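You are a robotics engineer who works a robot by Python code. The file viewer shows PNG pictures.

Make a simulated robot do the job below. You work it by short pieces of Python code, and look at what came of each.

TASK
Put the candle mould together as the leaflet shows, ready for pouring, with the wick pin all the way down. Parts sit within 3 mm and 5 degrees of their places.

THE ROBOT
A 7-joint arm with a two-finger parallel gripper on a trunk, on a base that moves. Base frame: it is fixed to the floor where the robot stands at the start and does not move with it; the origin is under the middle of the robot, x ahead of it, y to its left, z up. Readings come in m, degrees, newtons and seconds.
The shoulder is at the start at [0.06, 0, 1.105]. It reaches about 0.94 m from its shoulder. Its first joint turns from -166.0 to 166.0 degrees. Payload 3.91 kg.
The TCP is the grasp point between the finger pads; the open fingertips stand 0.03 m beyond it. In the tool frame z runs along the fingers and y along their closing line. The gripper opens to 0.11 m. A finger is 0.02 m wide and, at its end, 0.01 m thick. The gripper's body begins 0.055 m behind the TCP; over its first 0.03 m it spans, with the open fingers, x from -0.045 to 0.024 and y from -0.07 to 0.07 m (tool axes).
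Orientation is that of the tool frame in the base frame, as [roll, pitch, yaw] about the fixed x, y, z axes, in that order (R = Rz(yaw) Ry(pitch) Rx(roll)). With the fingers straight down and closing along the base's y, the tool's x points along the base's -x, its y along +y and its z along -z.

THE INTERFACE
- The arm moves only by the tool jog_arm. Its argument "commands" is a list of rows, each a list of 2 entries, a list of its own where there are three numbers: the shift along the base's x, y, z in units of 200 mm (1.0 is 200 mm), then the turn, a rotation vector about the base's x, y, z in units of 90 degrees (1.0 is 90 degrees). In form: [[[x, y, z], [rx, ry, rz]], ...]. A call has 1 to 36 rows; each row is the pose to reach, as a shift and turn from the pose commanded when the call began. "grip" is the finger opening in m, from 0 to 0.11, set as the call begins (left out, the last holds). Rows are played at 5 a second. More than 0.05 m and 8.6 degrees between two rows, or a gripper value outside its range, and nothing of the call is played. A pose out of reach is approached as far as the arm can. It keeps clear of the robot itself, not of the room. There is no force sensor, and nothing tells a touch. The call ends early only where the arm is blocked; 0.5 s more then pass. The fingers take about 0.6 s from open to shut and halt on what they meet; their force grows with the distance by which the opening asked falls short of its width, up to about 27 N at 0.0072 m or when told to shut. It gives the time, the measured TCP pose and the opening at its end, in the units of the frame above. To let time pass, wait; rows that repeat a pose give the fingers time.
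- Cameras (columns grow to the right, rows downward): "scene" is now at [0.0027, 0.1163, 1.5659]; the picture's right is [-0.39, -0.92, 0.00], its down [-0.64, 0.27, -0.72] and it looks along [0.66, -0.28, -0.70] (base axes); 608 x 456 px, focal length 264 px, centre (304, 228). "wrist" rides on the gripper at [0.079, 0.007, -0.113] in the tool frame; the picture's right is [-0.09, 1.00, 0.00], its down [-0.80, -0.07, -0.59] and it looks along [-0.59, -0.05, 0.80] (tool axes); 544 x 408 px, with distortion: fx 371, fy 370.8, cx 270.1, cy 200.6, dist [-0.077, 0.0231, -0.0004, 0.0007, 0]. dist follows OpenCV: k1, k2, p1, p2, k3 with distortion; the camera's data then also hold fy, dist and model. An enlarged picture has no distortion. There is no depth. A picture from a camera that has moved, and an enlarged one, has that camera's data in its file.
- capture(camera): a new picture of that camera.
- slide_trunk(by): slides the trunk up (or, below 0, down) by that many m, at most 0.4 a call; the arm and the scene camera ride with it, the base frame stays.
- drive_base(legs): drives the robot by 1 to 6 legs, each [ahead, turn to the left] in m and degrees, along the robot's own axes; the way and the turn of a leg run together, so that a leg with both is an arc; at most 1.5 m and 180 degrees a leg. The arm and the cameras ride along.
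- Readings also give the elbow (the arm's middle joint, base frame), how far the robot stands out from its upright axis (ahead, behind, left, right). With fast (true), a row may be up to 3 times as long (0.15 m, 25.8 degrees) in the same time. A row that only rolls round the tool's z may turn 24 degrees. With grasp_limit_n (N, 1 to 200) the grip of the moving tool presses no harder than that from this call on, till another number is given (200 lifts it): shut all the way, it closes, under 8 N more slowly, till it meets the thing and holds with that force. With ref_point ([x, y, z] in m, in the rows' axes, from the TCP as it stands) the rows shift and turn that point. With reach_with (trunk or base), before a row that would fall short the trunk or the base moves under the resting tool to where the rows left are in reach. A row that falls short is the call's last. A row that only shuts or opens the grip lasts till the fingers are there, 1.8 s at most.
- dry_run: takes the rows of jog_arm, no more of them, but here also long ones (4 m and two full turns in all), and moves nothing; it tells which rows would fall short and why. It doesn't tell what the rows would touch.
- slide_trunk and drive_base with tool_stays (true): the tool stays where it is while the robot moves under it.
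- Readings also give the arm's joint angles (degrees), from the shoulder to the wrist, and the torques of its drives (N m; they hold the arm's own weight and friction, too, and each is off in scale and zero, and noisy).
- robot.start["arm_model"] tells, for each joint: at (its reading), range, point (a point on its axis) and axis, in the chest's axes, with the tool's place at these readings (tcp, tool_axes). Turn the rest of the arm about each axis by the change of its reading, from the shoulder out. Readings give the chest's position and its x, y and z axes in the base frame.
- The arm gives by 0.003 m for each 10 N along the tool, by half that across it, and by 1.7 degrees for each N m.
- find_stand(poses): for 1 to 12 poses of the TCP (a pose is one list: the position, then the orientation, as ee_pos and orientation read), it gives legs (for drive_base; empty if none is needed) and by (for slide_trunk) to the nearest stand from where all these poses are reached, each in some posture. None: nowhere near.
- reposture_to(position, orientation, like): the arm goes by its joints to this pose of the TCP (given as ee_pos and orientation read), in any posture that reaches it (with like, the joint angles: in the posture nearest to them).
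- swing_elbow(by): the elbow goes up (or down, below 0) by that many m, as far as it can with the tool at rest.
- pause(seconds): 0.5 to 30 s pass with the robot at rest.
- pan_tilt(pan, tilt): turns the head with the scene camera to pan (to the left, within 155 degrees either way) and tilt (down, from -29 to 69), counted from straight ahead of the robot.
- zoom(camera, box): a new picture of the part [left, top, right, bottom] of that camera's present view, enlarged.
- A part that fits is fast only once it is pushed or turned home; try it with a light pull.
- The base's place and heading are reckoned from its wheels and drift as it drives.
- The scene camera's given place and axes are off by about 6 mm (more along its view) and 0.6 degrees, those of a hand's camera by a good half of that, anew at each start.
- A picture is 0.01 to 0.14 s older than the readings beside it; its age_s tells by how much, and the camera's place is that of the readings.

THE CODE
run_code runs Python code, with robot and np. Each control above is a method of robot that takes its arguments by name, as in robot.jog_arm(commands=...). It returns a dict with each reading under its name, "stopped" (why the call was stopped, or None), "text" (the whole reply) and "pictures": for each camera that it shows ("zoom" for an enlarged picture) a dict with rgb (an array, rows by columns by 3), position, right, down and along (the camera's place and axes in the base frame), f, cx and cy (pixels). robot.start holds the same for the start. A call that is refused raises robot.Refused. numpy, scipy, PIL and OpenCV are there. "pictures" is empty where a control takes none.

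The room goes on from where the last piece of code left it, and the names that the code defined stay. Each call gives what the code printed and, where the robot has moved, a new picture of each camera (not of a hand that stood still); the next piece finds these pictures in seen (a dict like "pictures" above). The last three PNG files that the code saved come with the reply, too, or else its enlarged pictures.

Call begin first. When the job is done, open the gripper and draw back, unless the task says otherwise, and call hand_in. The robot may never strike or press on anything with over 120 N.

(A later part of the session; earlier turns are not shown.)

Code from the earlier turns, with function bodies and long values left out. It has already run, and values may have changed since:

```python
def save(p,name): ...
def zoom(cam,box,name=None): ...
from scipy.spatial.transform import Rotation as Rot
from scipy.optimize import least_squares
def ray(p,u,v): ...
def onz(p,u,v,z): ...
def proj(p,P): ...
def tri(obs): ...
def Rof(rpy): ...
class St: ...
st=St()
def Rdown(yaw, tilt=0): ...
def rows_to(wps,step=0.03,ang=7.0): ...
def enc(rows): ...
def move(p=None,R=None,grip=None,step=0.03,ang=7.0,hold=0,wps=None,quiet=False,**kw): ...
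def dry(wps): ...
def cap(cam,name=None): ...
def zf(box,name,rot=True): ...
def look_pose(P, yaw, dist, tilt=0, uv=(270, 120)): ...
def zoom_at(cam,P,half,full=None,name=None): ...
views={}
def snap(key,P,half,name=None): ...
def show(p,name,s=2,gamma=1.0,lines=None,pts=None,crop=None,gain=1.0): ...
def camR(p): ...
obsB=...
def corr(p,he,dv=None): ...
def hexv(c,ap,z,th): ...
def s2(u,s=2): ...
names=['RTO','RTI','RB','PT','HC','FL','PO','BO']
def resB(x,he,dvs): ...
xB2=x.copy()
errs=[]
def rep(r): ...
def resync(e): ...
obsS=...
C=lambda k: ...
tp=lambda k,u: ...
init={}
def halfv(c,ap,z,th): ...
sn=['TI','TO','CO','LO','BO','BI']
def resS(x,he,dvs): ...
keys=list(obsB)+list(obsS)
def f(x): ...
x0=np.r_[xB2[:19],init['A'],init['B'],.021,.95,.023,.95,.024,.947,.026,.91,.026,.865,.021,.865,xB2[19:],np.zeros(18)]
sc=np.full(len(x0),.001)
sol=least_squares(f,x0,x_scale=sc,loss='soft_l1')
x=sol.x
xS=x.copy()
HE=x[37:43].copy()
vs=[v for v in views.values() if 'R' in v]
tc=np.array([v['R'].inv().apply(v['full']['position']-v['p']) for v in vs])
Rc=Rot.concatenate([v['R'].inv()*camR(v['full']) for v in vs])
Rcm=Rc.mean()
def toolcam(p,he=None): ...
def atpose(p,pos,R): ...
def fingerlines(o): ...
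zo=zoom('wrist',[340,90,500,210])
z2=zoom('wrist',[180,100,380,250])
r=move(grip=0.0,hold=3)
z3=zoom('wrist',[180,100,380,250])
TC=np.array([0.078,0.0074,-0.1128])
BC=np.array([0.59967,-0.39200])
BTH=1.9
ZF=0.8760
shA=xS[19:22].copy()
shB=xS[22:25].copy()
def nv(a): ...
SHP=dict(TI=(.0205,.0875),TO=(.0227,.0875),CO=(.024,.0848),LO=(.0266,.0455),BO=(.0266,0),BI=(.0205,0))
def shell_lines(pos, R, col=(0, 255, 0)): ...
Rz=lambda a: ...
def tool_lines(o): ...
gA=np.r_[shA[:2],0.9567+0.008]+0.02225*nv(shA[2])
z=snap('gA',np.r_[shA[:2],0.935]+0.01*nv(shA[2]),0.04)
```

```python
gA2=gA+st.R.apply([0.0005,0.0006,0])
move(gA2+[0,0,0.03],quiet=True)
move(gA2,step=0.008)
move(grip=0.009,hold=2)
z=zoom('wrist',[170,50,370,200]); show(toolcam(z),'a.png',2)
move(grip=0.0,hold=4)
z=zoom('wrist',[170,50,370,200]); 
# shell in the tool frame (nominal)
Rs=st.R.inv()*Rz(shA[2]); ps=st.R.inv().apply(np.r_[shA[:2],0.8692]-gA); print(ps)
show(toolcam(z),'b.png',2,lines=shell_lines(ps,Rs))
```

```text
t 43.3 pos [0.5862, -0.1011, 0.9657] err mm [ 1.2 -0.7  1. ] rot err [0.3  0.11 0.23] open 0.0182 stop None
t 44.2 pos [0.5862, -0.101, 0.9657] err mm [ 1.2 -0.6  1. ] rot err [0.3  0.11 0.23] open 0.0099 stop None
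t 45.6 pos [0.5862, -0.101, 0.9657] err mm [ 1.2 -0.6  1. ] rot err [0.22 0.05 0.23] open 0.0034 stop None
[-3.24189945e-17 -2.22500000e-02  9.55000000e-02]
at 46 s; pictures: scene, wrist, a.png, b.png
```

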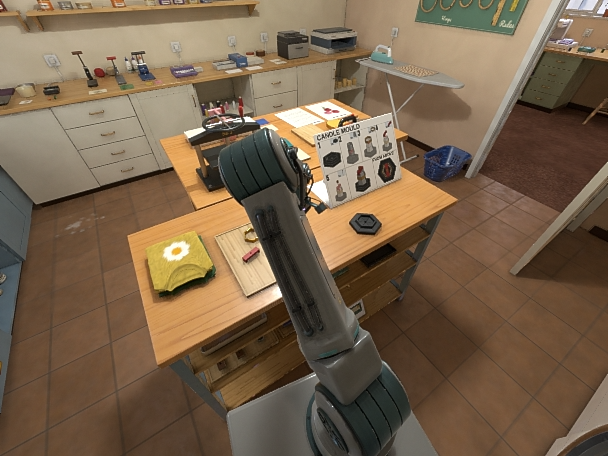

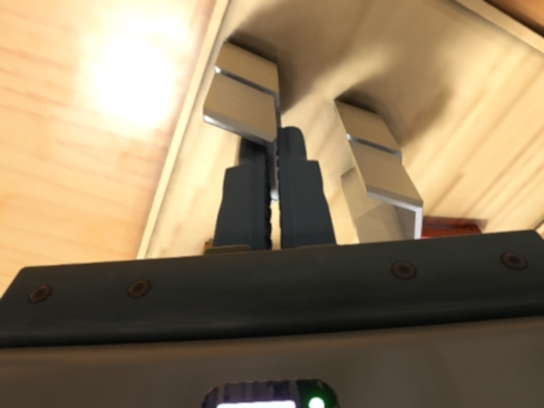

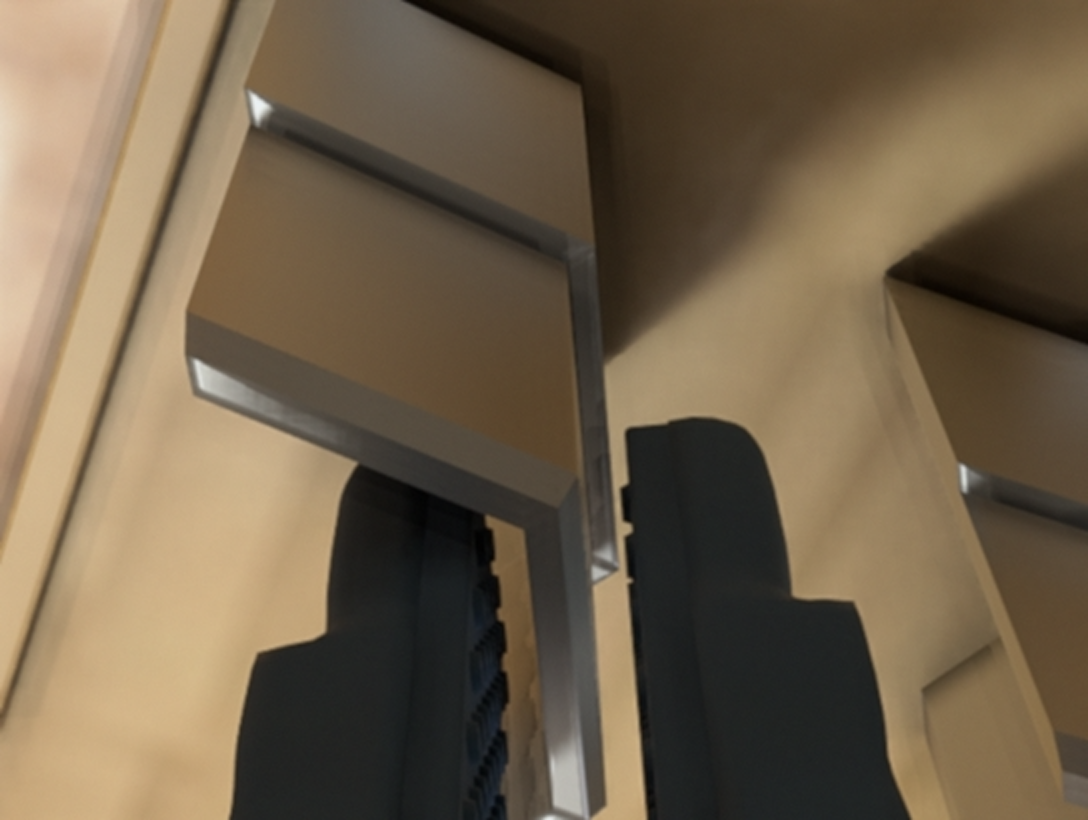

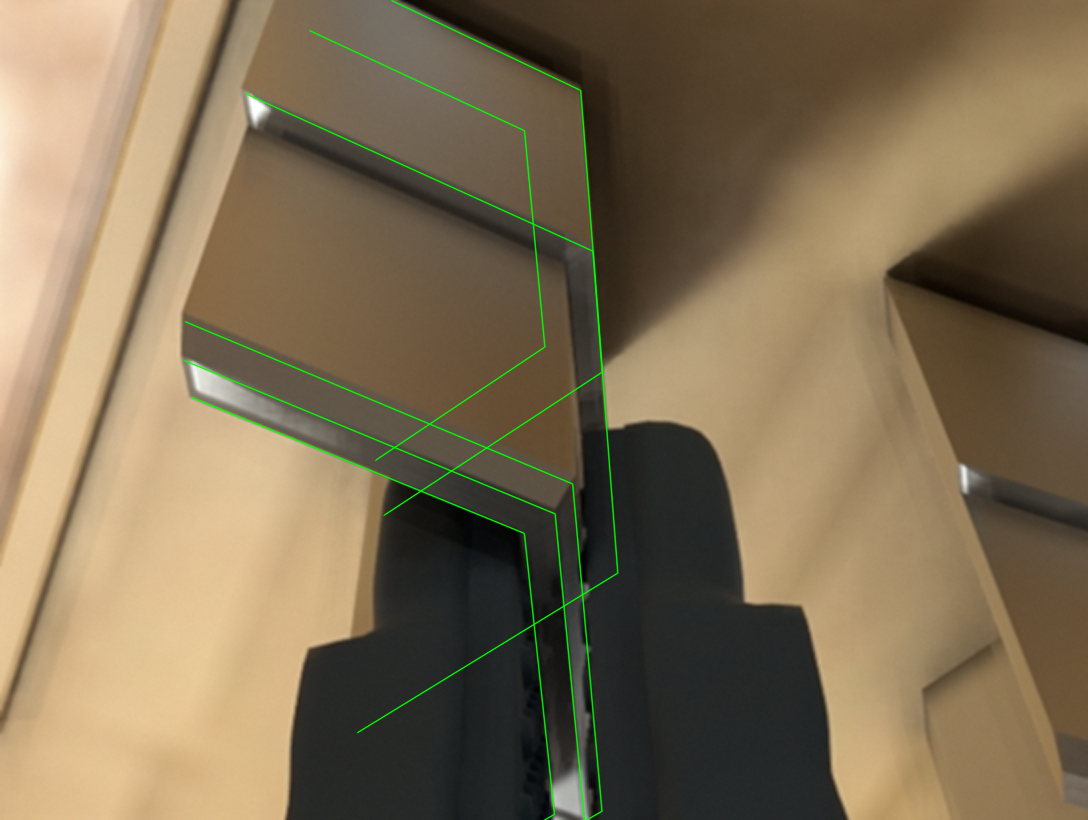

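```python
BP=dict(RTO=(.03368,.8868),RTI=(.02927,.8868),FL=(.0272,.876),PT=(.0515,.876),HC=(.00594,.876),RB=(.03657,.876))
def base_lines(c=None,th=None,col=(255,255,0)):
    c=BC if c is None else c; th=BTH if th is None else th
    return [(np.vstack([h,h[:1]]),col) for h in (hexv(c,a,z,th) for a,z in BP.values())]
move(gA2+[0,0,0.015],step=0.008,quiet=True)
move(gA2+[0,0,0.06],step=0.02)
nA=BTH+90
pA=np.r_[BC,ZF+0.0955]+0.02225*nv(nA)
move(pA+[0,0,0.055],Rdown(nA-90),step=0.025)
move(pA+[0,0,0.018],step=0.012,hold=1)
z=snap('pA',np.r_[BC,0.895],0.05)
q=atpose(z,st.p,st.R)
show(q,'a.png',2,0.7,gain=1.2,lines=base_lines()+shell_lines(st.p+st.R.apply(ps),st.R*Rs))
show(q,'b.png',2,0.7,gain=1.2)
```

```text
t 47.5 pos [0.585, -0.1001, 1.0255] err mm [0.  0.3 0.8] rot err [0.3  0.11 0.23] open 0.0034 stop None
t 50.1 pos [0.5995, -0.3695, 1.0261] err mm [ 0.6  0.3 -0.4] rot err [ 0.21 -0.19  0.2 ] open 0.0034 stop None
t 51.2 pos [0.5982, -0.37, 0.9899] err mm [-0.7 -0.2  0.4] rot err [ 0.1 -0.1  0.3] open 0.0034 stop None
at 52 s; pictures: scene, wrist, a.png, b.png
```

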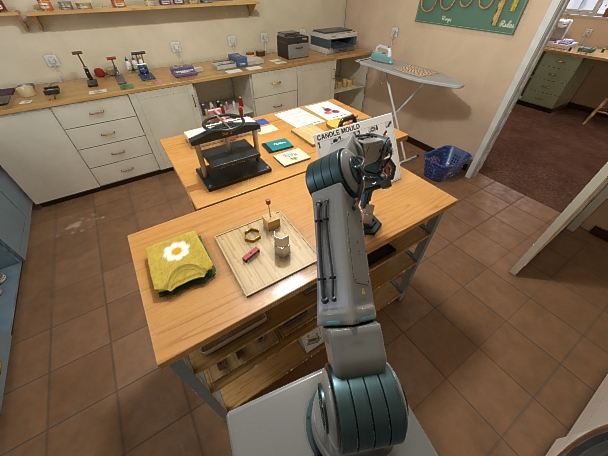

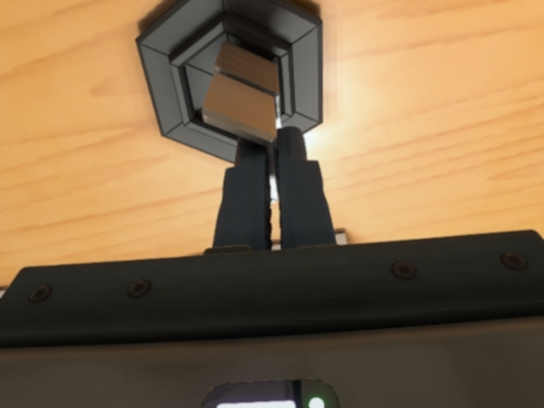

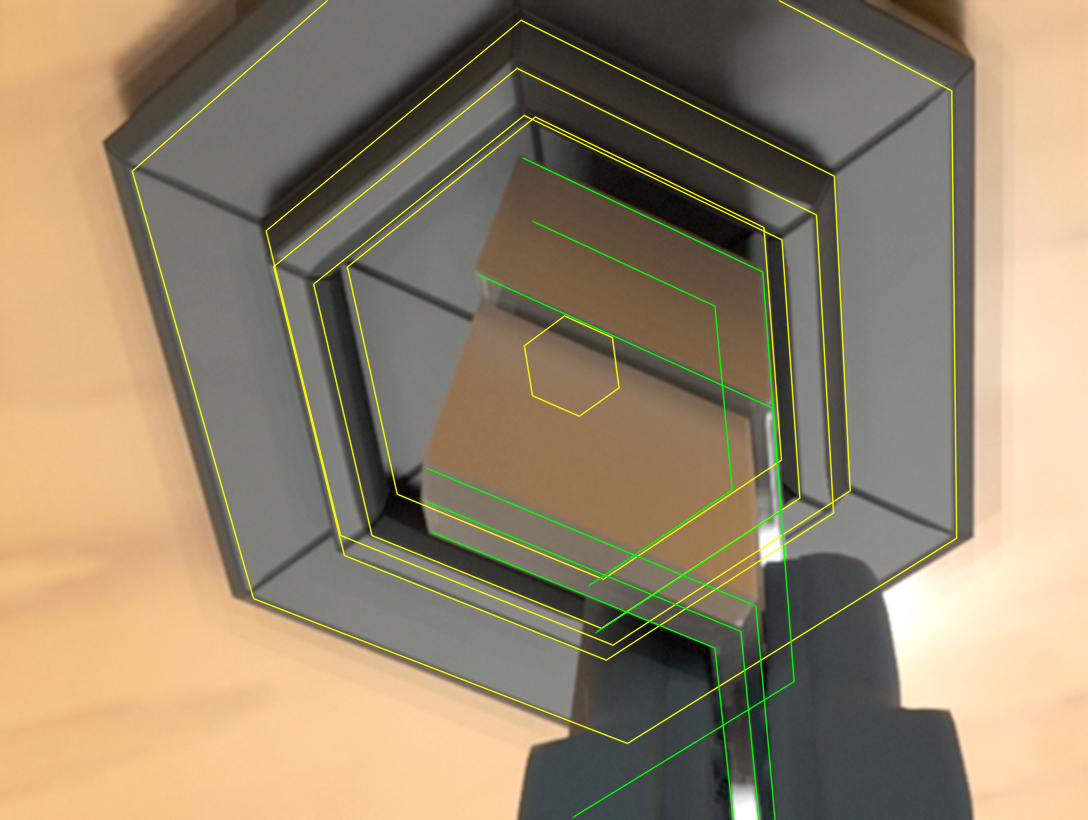

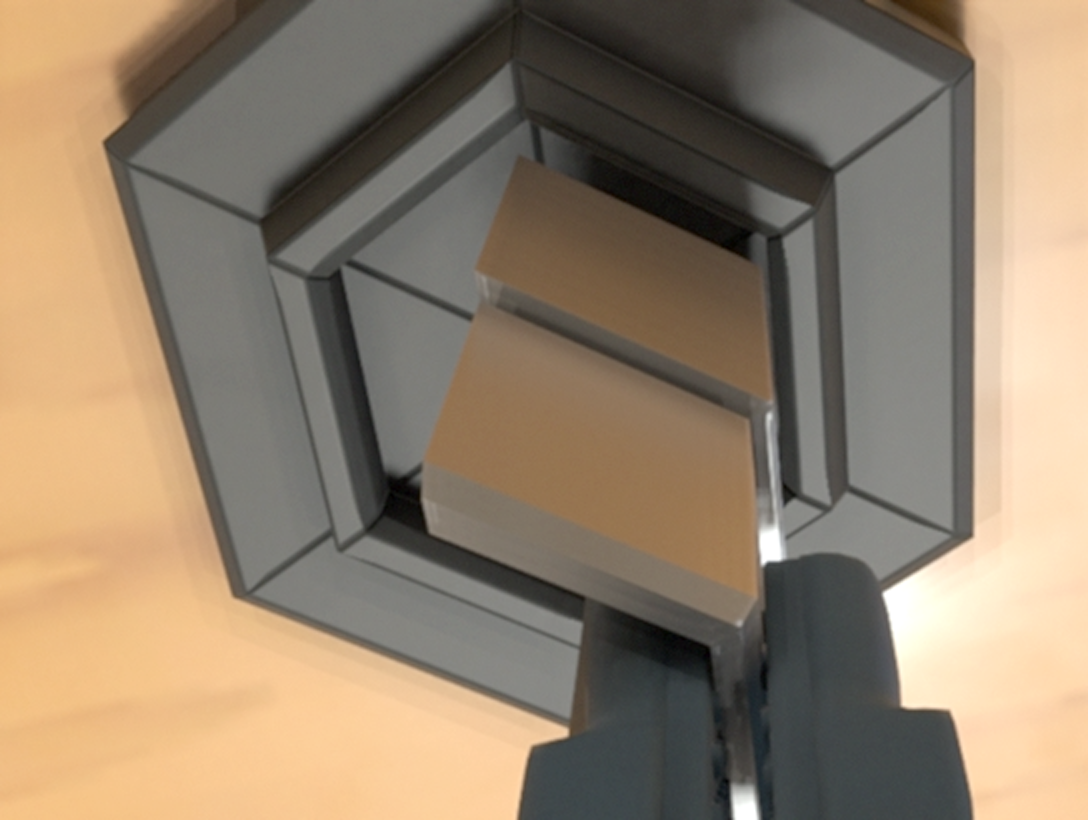

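```python
pA2=pA+[-0.0004,-0.0003,0]
move(pA2+[0,-0.0006,0.018],quiet=True)
r=move(pA2+[0,-0.0006,0.004],step=0.003); print(r['joint torques'])
def look_base(key,name,extra=[],h=0.895,half=0.05):
    z=snap(key,np.r_[BC,h],half); q=atpose(z,st.p,st.R)
    show(q,name,2,0.7,gain=1.2,lines=base_lines()+extra); return q
q=look_base('pA1','a.png',shell_lines(st.p+st.R.apply(ps),st.R*Rs))
r=move(pA2+[0,0.0002,0.0005],step=0.001); print(r['joint torques'])
q=look_base('pA2','b.png',shell_lines(st.p+st.R.apply(ps),st.R*Rs))
```

```text
t 53.4 pos [0.5995, -0.3714, 0.9741] err mm [ 1.  -0.7 -1.4] rot err [ 0.21 -0.19  0.3 ] open 0.0034 stop None
[-1.08, -21.94, -4.11, -5.54, -0.07, 0.01, 0.02]
t 54.8 pos [0.599, -0.3705, 0.973] err mm [ 0.5 -0.6  1. ] rot err [ 0.11 -0.2   0.3 ] open 0.0034 stop None
[-0.62, -20.36, -3.62, -5.31, -0.02, -0.16, 0.04]
at 55 s; pictures: scene, wrist, a.png, b.png
```

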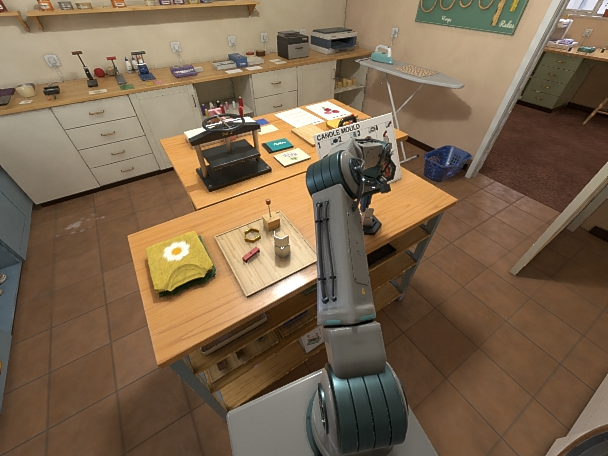

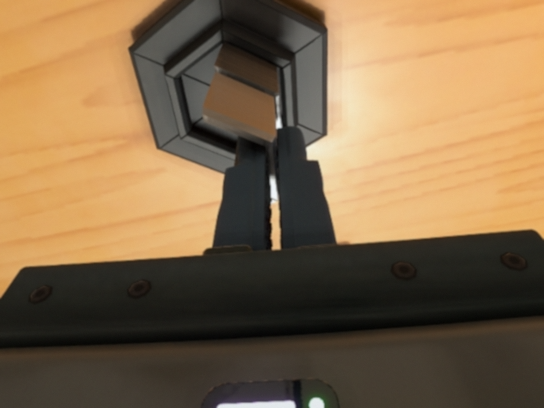

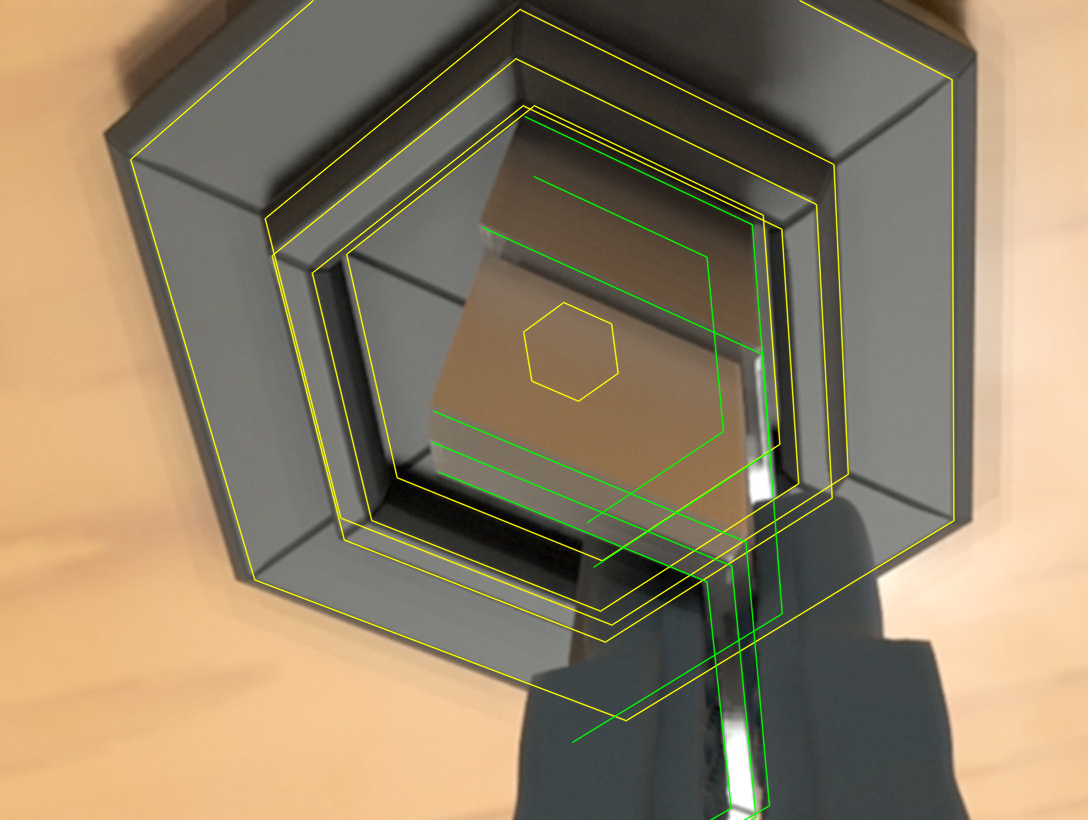

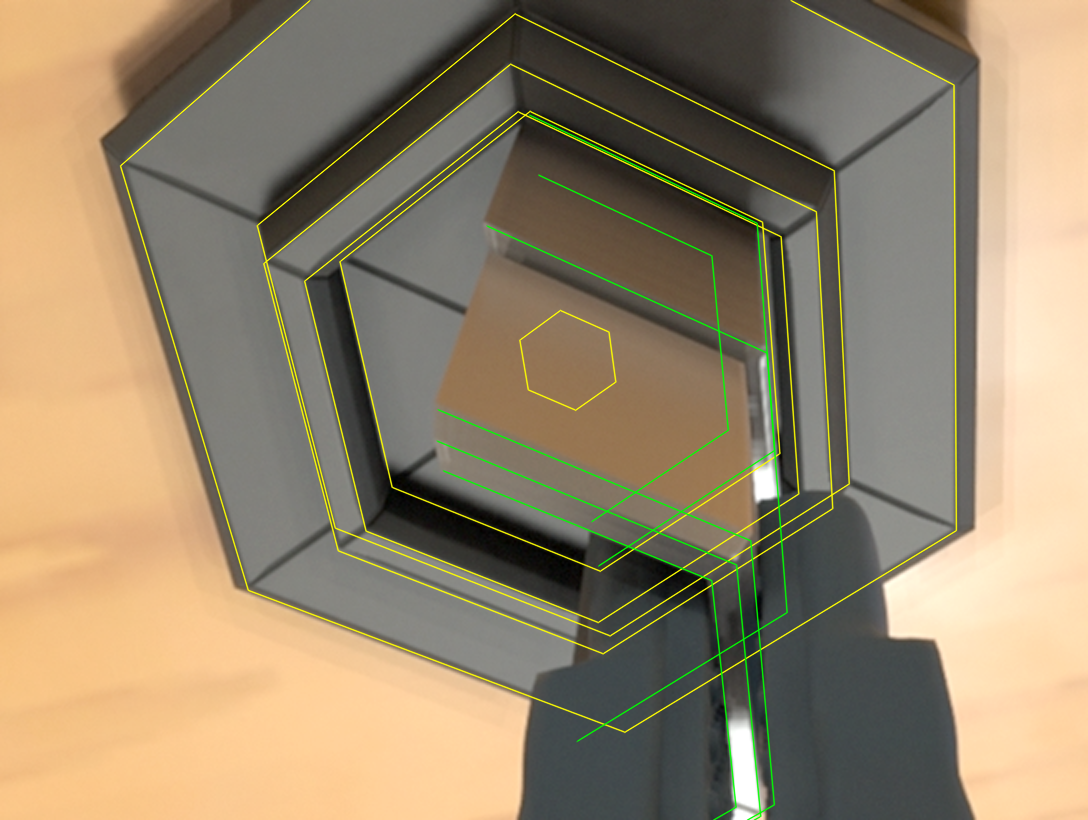

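```python
r=move(pA2+[0.0001,0.0008,-0.0005],step=0.001,hold=1); print(r['joint torques'])
r=move(grip=0.008,hold=3); print(r['joint torques'])
r=move(grip=0.014,hold=2)
q=look_base('pA3','a.png',shell_lines(np.r_[BC,ZF],Rz(nA)))
move(st.p+[0,0,0.035],step=0.01)
q=look_base('pA4','b.png',shell_lines(np.r_[BC,ZF],Rz(nA)),h=0.92)
```

```text
t 56.1 pos [0.599, -0.3701, 0.973] err mm [ 0.4 -0.8  2. ] rot err [ 0.  -0.1  0.2] open 0.0034 stop None
[-0.73, -18.44, -2.97, -4.78, 0.21, 0.04, -0.02]
t 57.3 pos [0.5991, -0.3695, 0.9726] err mm [ 0.5 -0.2  1.6] rot err [ 0.  -0.1  0.3] open 0.0083 stop None
[-0.81, -21.36, -3.88, -5.47, -0.02, 0.13, 0.05]
t 58.3 pos [0.599, -0.3696, 0.9726] err mm [ 0.4 -0.3  1.6] rot err [ 0.  -0.1  0.3] open 0.0136 stop None
t 60.1 pos [0.5979, -0.3681, 1.0046] err mm [-0.7  1.2 -1.4] rot err [-0.  -0.   0.3] open 0.0136 stop None
at 61 s; pictures: scene, wrist, a.png, b.png
```

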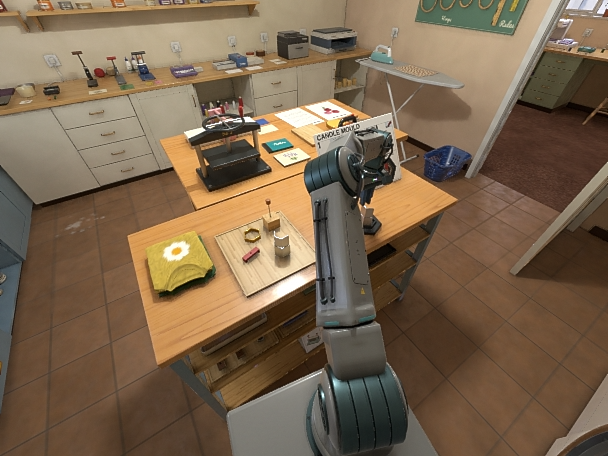

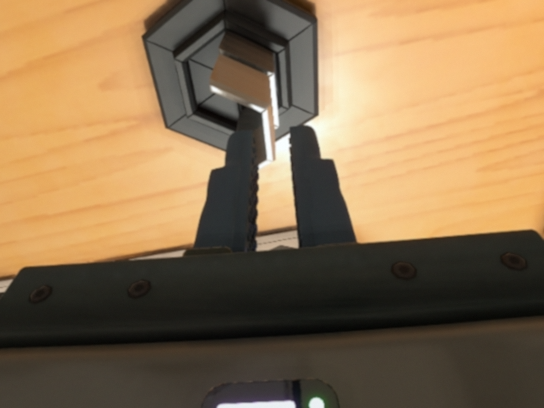

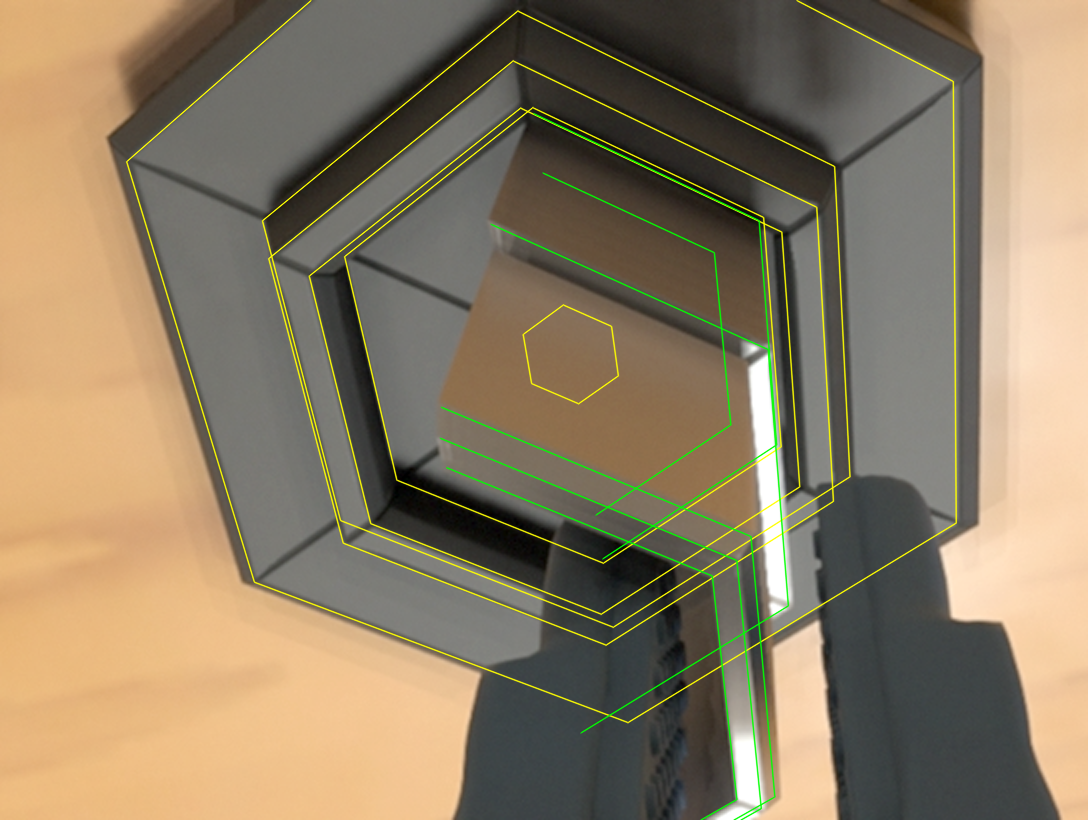

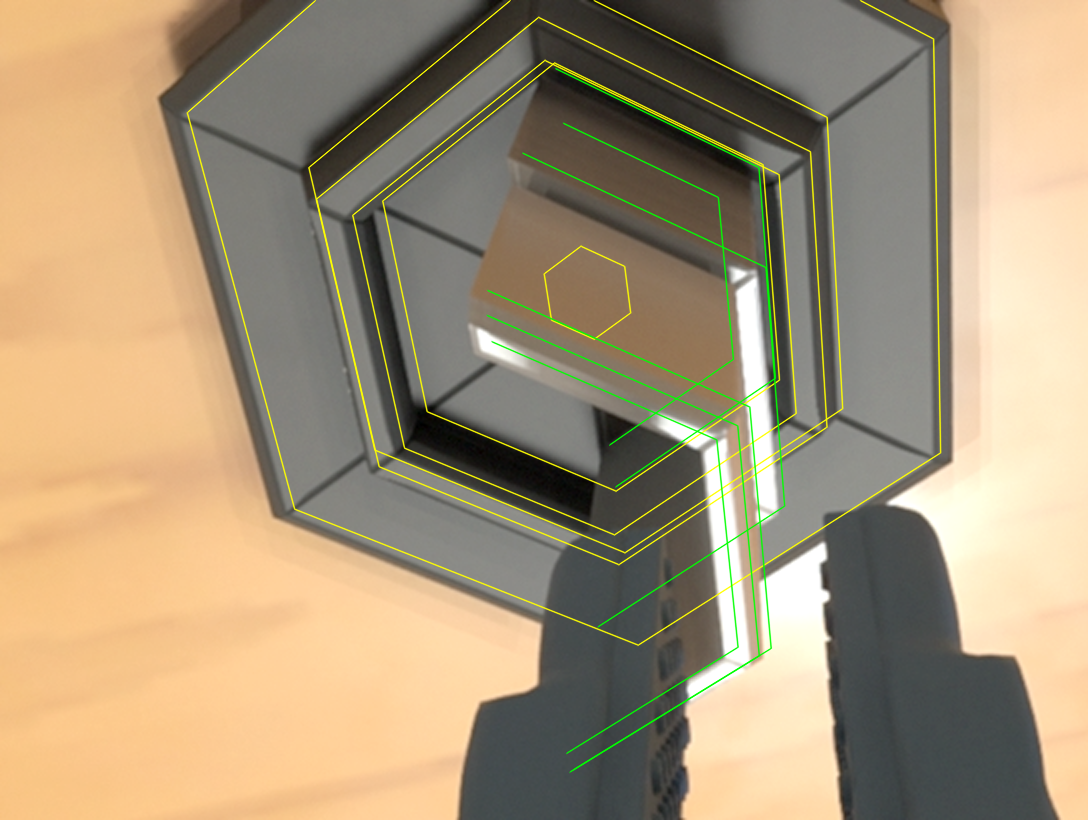

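```python
move(st.p+[0,0,0.05],quiet=True)
gB=np.r_[shB[:2],0.9567+0.008]+0.02225*nv(shB[2]); print(gB)
yB=shB[2]+90-360
dry([(gB+[0,0,0.1],Rdown(-70)),(gB+[0,0,0.08],Rdown(yB)),(gB,Rdown(yB))])
move(wps=[(np.array([0.57,-0.2,1.07]),Rdown(-65)),(gB+[0,0,0.08],Rdown(yB))],grip=0.018)
r=move(gB+[0,0,0.03],step=0.015,hold=1); print(r['joint angles'])
z=snap('gB',np.r_[shB[:2],0.935]+0.01*nv(shB[2]),0.04)
show(atpose(z,st.p,st.R),'a.png',2,lines=shell_lines(np.r_[shB[:2],0.8692],Rz(shB[2])))
```

```text
[ 0.57624737 -0.03037827  0.9647    ]
every row is in reach
t 66.1 pos [0.5773, -0.0285, 1.0431] err mm [ 1.1  1.9 -1.6] rot err [-0.14  0.14 -0.15] open 0.0173 stop None
t 67.2 pos [0.5757, -0.0293, 0.9934] err mm [-0.5  1.1 -1.3] rot err [-0.07  0.07  0.15] open 0.0173 stop None
[-42.9, 58.0, -73.4, 100.5, 59.4, 70.5, 88.3]
at 68 s; pictures: scene, wrist, a.png
```

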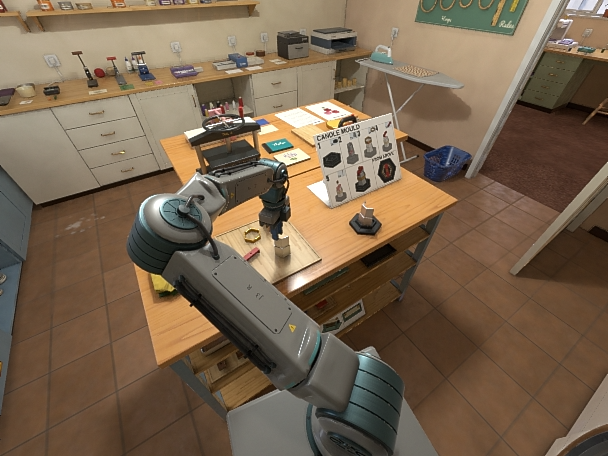

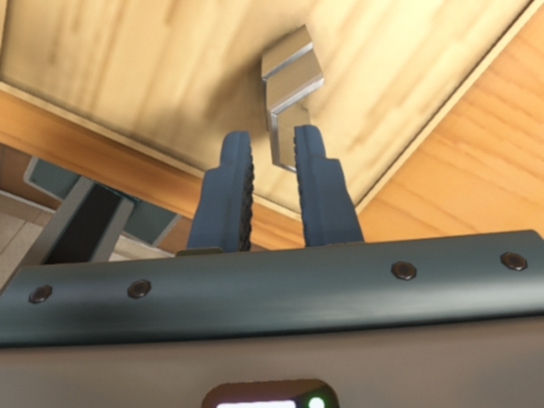

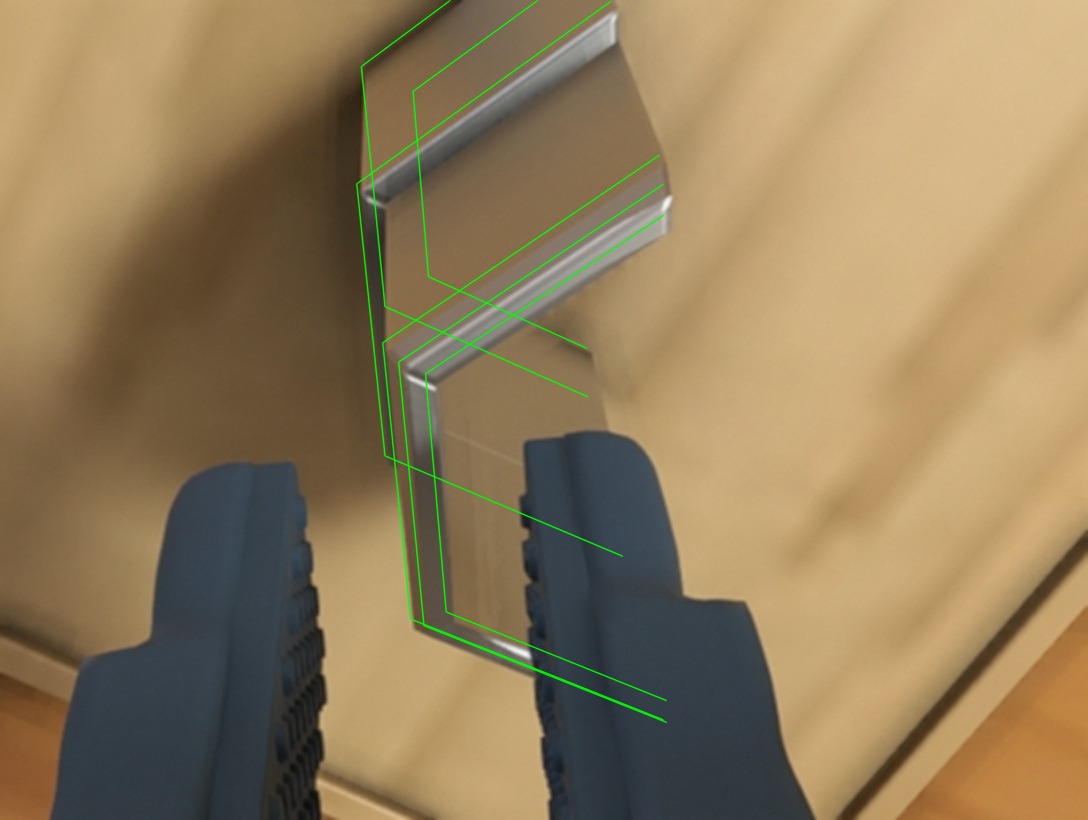

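```python
gB2=gB+st.R.apply([-0.0003,0.0004,-0.0007])
move(gB2+[0,0,0.03],quiet=True)
move(gB2,step=0.008)
move(grip=0.009,hold=2)
RsB=st.R.inv()*Rz(shB[2]); psB=st.R.inv().apply(np.r_[shB[:2],0.8692]-gB); print(psB)
z=zoom('wrist',[180,15,420,195]); show(toolcam(z),'a.png',2,lines=shell_lines(psB,RsB))
move(grip=0.0,hold=4)
z=zoom('wrist',[180,15,420,195]); 
show(toolcam(z),'b.png',2,lines=shell_lines(psB,RsB))
```

```text
t 69.4 pos [0.5764, -0.0295, 0.9654] err mm [0.1 1.4 0. ] rot err [-0.07  0.07  0.15] open 0.0173 stop None
t 70.3 pos [0.5763, -0.0295, 0.9653] err mm [-0.   1.4 -0.1] rot err [-0.07  0.07  0.15] open 0.0094 stop None
[4.09805803e-18 2.22500000e-02 9.55000000e-02]
t 71.7 pos [0.5764, -0.0294, 0.9652] err mm [ 0.1  1.5 -0.2] rot err [-0.07  0.07  0.15] open 0.0034 stop None
at 72 s; pictures: scene, wrist, a.png, b.png
```

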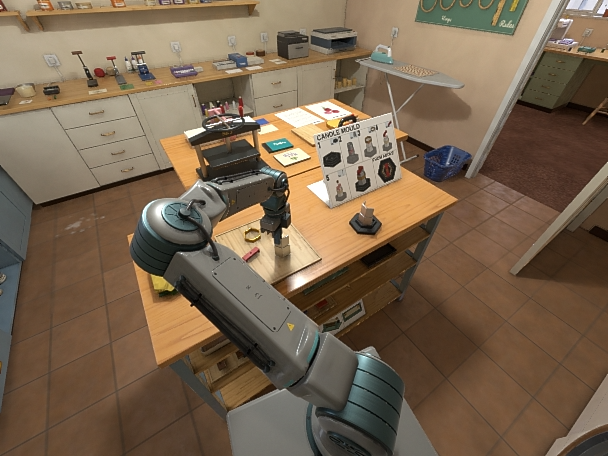

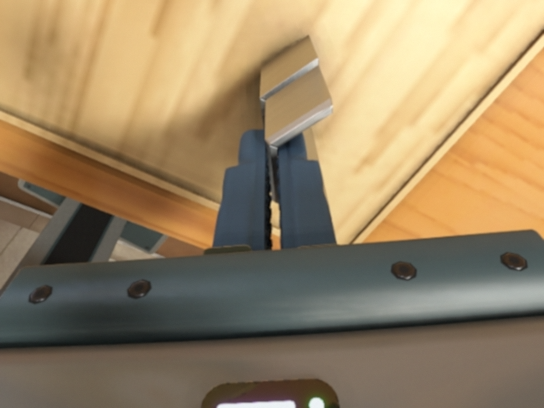

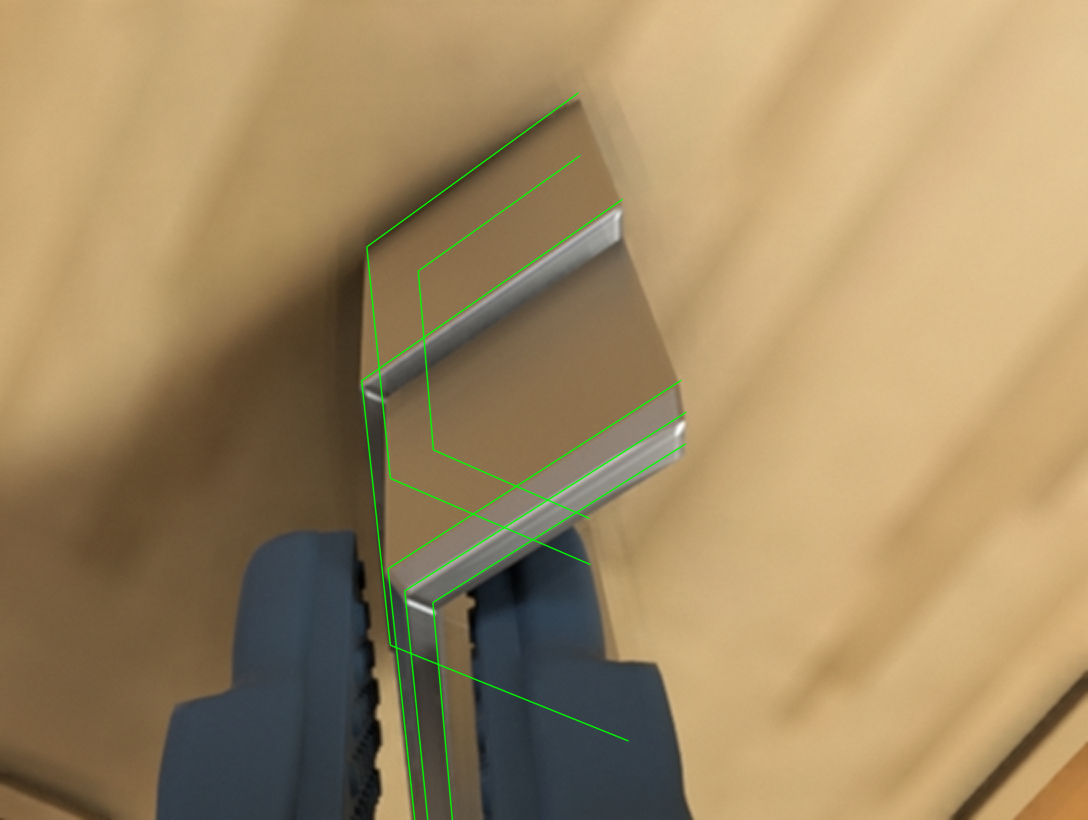

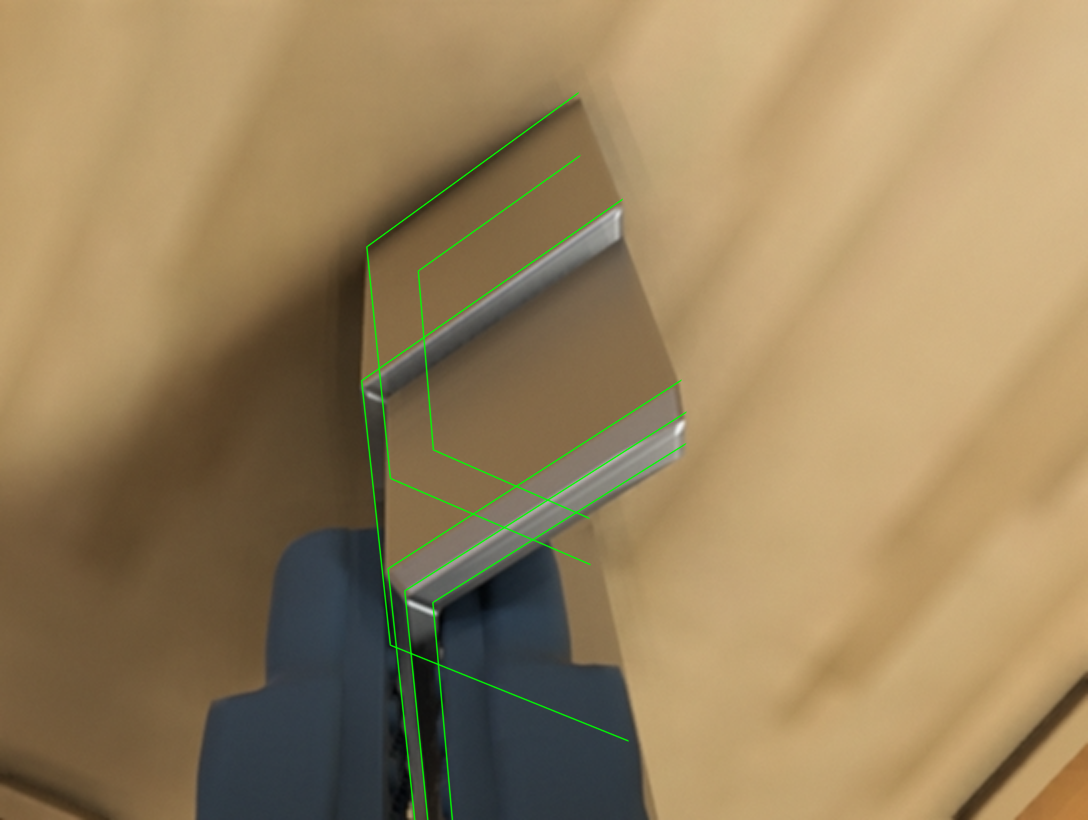

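```python
psB=psB+[-0.0005,0,0]
move(gB2+[0,0,0.015],step=0.008,quiet=True)
move(gB2+[0,0,0.10],step=0.025)
nB=BTH-90
RB_=Rdown(nB+90)
pB=np.r_[BC,ZF]-RB_.apply(psB); print(pB)
move(wps=[(np.array([0.58,-0.22,1.09]),Rdown(-55)),(pB+0.012*nv(nB)+[0,0,0.118],RB_)],step=0.025)
move(pB+0.010*nv(nB)+[0,0,0.10],step=0.015)
q=look_base('pB0','a.png',shell_lines(np.r_[BC,ZF],Rz(nA),(0,255,255))+shell_lines(st.p+st.R.apply(psB),st.R*RsB),h=0.94,half=0.06)
```

```text
t 73.8 pos [0.5754, -0.0307, 1.0649] err mm [-0.9  0.2 -0.5] rot err [-0.07  0.07  0.05] open 0.0034 stop None
[ 0.59990798 -0.41425434  0.9715    ]
t 78.5 pos [0.6012, -0.4273, 1.0894] err mm [ 0.9 -1.1 -0.1] rot err [ 0.1 -0.1 -0.1] open 0.0034 stop None
t 79.2 pos [0.6003, -0.4233, 1.0724] err mm [0.1 0.9 0.9] rot err [-0.  -0.  -0.2] open 0.0034 stop None
at 80 s; pictures: scene, wrist, a.png
```

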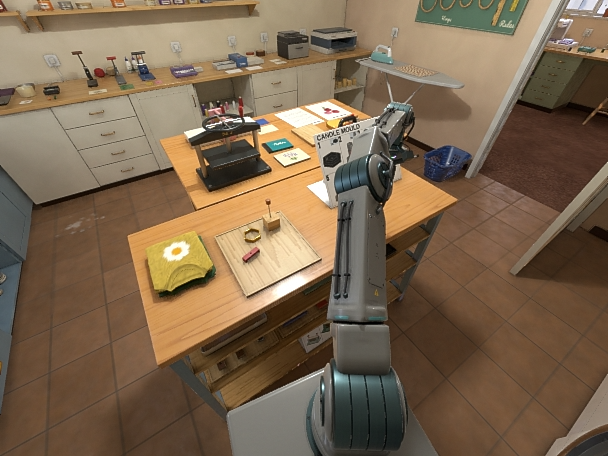

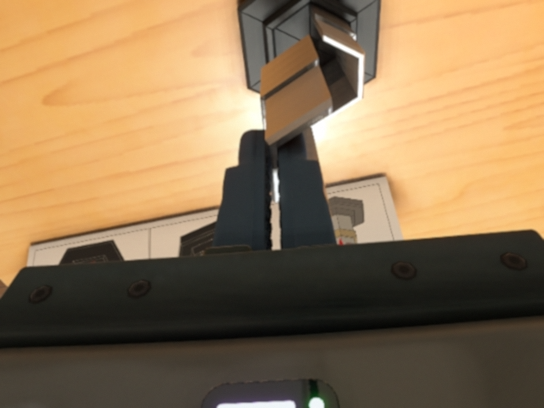

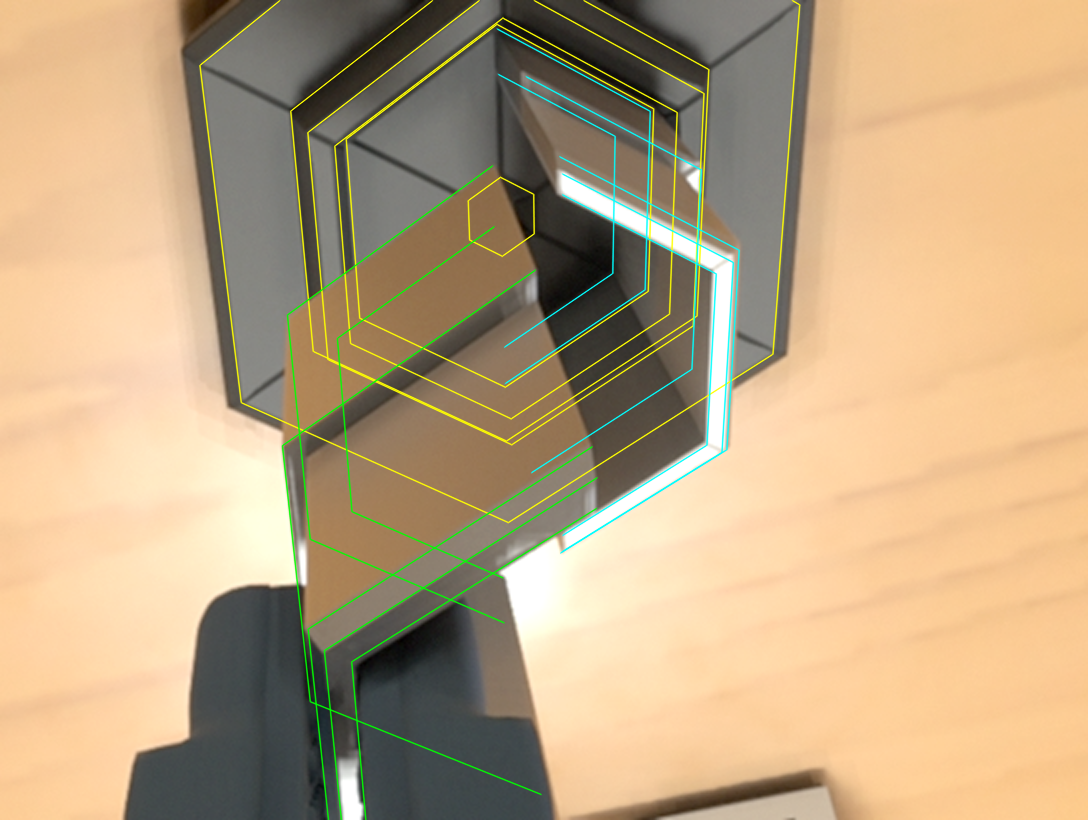

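```python
move(pB+0.008*nv(nB)+[0,0,0.06],step=0.012,quiet=True)
move(pB+0.005*nv(nB)+[0,0,0.025],step=0.01,quiet=True)
r=move(pB+0.002*nv(nB)+[0,0,0.015],step=0.004,hold=1); print(r['joint torques'])
q=look_base('pB1','a.png',shell_lines(np.r_[BC,ZF],Rz(nA),(0,255,255))+shell_lines(st.p+st.R.apply(psB),st.R*RsB),h=0.91,half=0.05)
show(q,'b.png',2,0.7,gain=1.2)
```

```text
t 83.1 pos [0.602, -0.4166, 0.9857] err mm [ 2.  -0.3 -0.8] rot err [ 0.  -0.1 -0.2] open 0.0034 stop None
[-0.94, -22.53, -3.54, -5.55, 0.06, 0.03, 0.04]
at 84 s; pictures: scene, wrist, a.png, b.png
```

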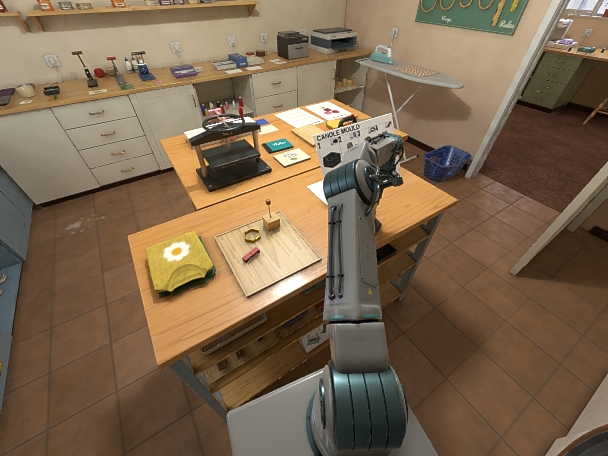

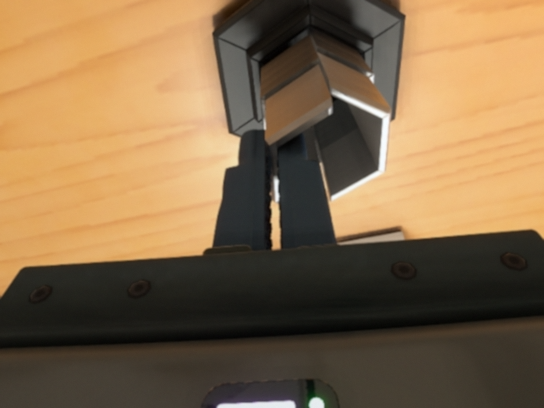

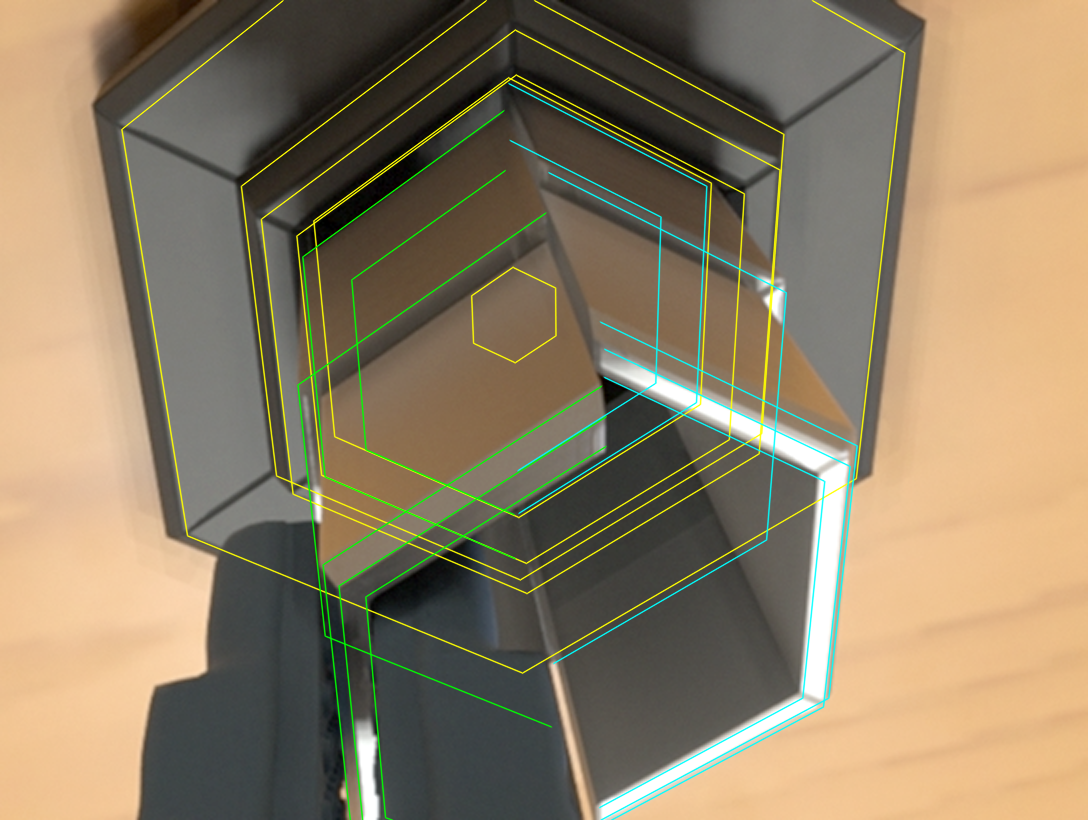

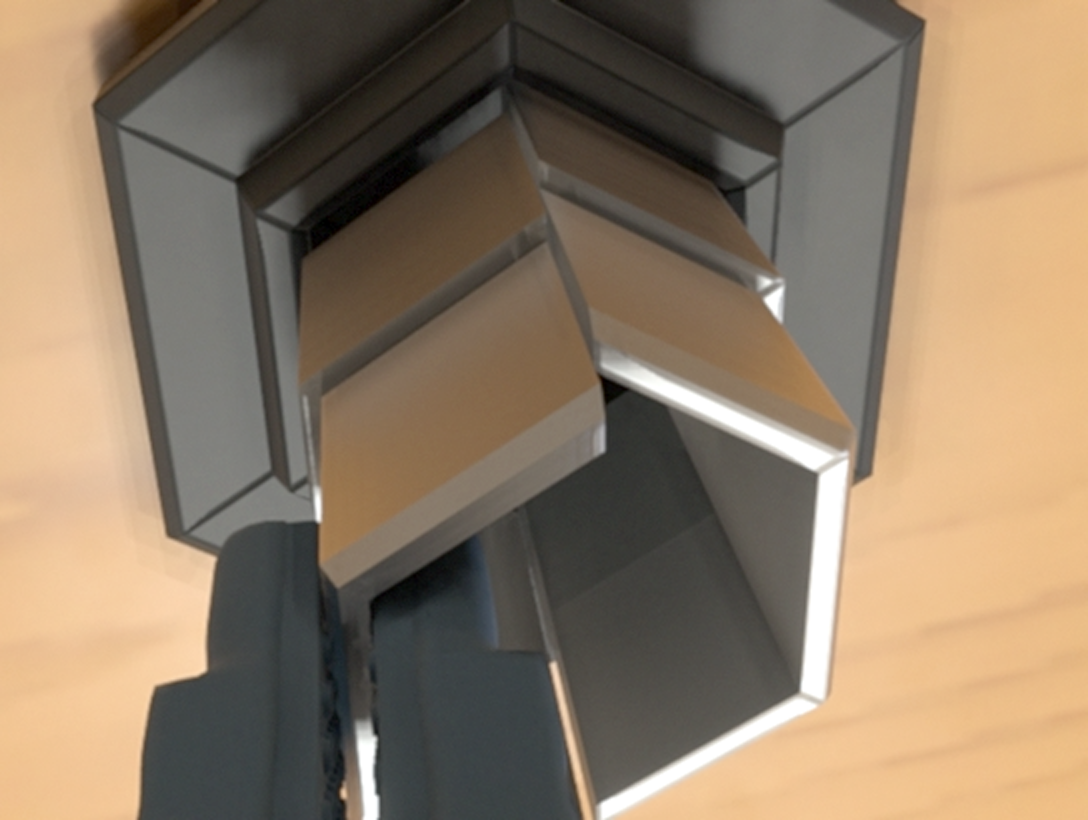

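```python
pB2=pB+[-0.0007,-0.0003,0]
r=move(pB2+0.0004*nv(nB)+[0,0,0.013],step=0.001); print(r['joint torques'])
for dz in (0.009,0.006,0.003):
    r=move(pB2+0.0002*nv(nB)+[0,0,dz],step=0.0015); print(r['joint torques'])
    if r['joint torques'][1]>-18.5: break
q=look_base('pB2','a.png',shell_lines(np.r_[BC,ZF],Rz(nA),(0,255,255))+shell_lines(st.p+st.R.apply(psB),st.R*RsB),h=0.91,half=0.05)
show(q,'b.png',2,0.7,gain=1.2)
```

```text
t 84.4 pos [0.6, -0.4154, 0.9839] err mm [ 0.8 -0.4 -0.6] rot err [ 0.1  0.  -0.2] open 0.0034 stop None
[-1.12, -23.25, -3.69, -5.55, 0.06, 0.05, 0.0]
t 85.3 pos [0.5999, -0.4151, 0.9812] err mm [ 0.7 -0.3  0.7] rot err [ 0.1  0.  -0.2] open 0.0034 stop None
[-0.98, -22.64, -3.54, -5.49, 0.07, -0.03, -0.01]
t 86.1 pos [0.6002, -0.4157, 0.9784] err mm [ 1.  -0.9  0.9] rot err [ 0.1  0.  -0.2] open 0.0034 stop None
[-0.82, -22.47, -3.76, -6.06, 0.04, 0.17, 0.1]
t 86.9 pos [0.5994, -0.4146, 0.9749] err mm [0.2 0.2 0.4] rot err [ 0.1  0.  -0.2] open 0.0034 stop None
[-0.74, -22.73, -3.62, -6.01, 0.09, 0.15, 0.07]
at 87 s; pictures: scene, wrist, a.png, b.png
```

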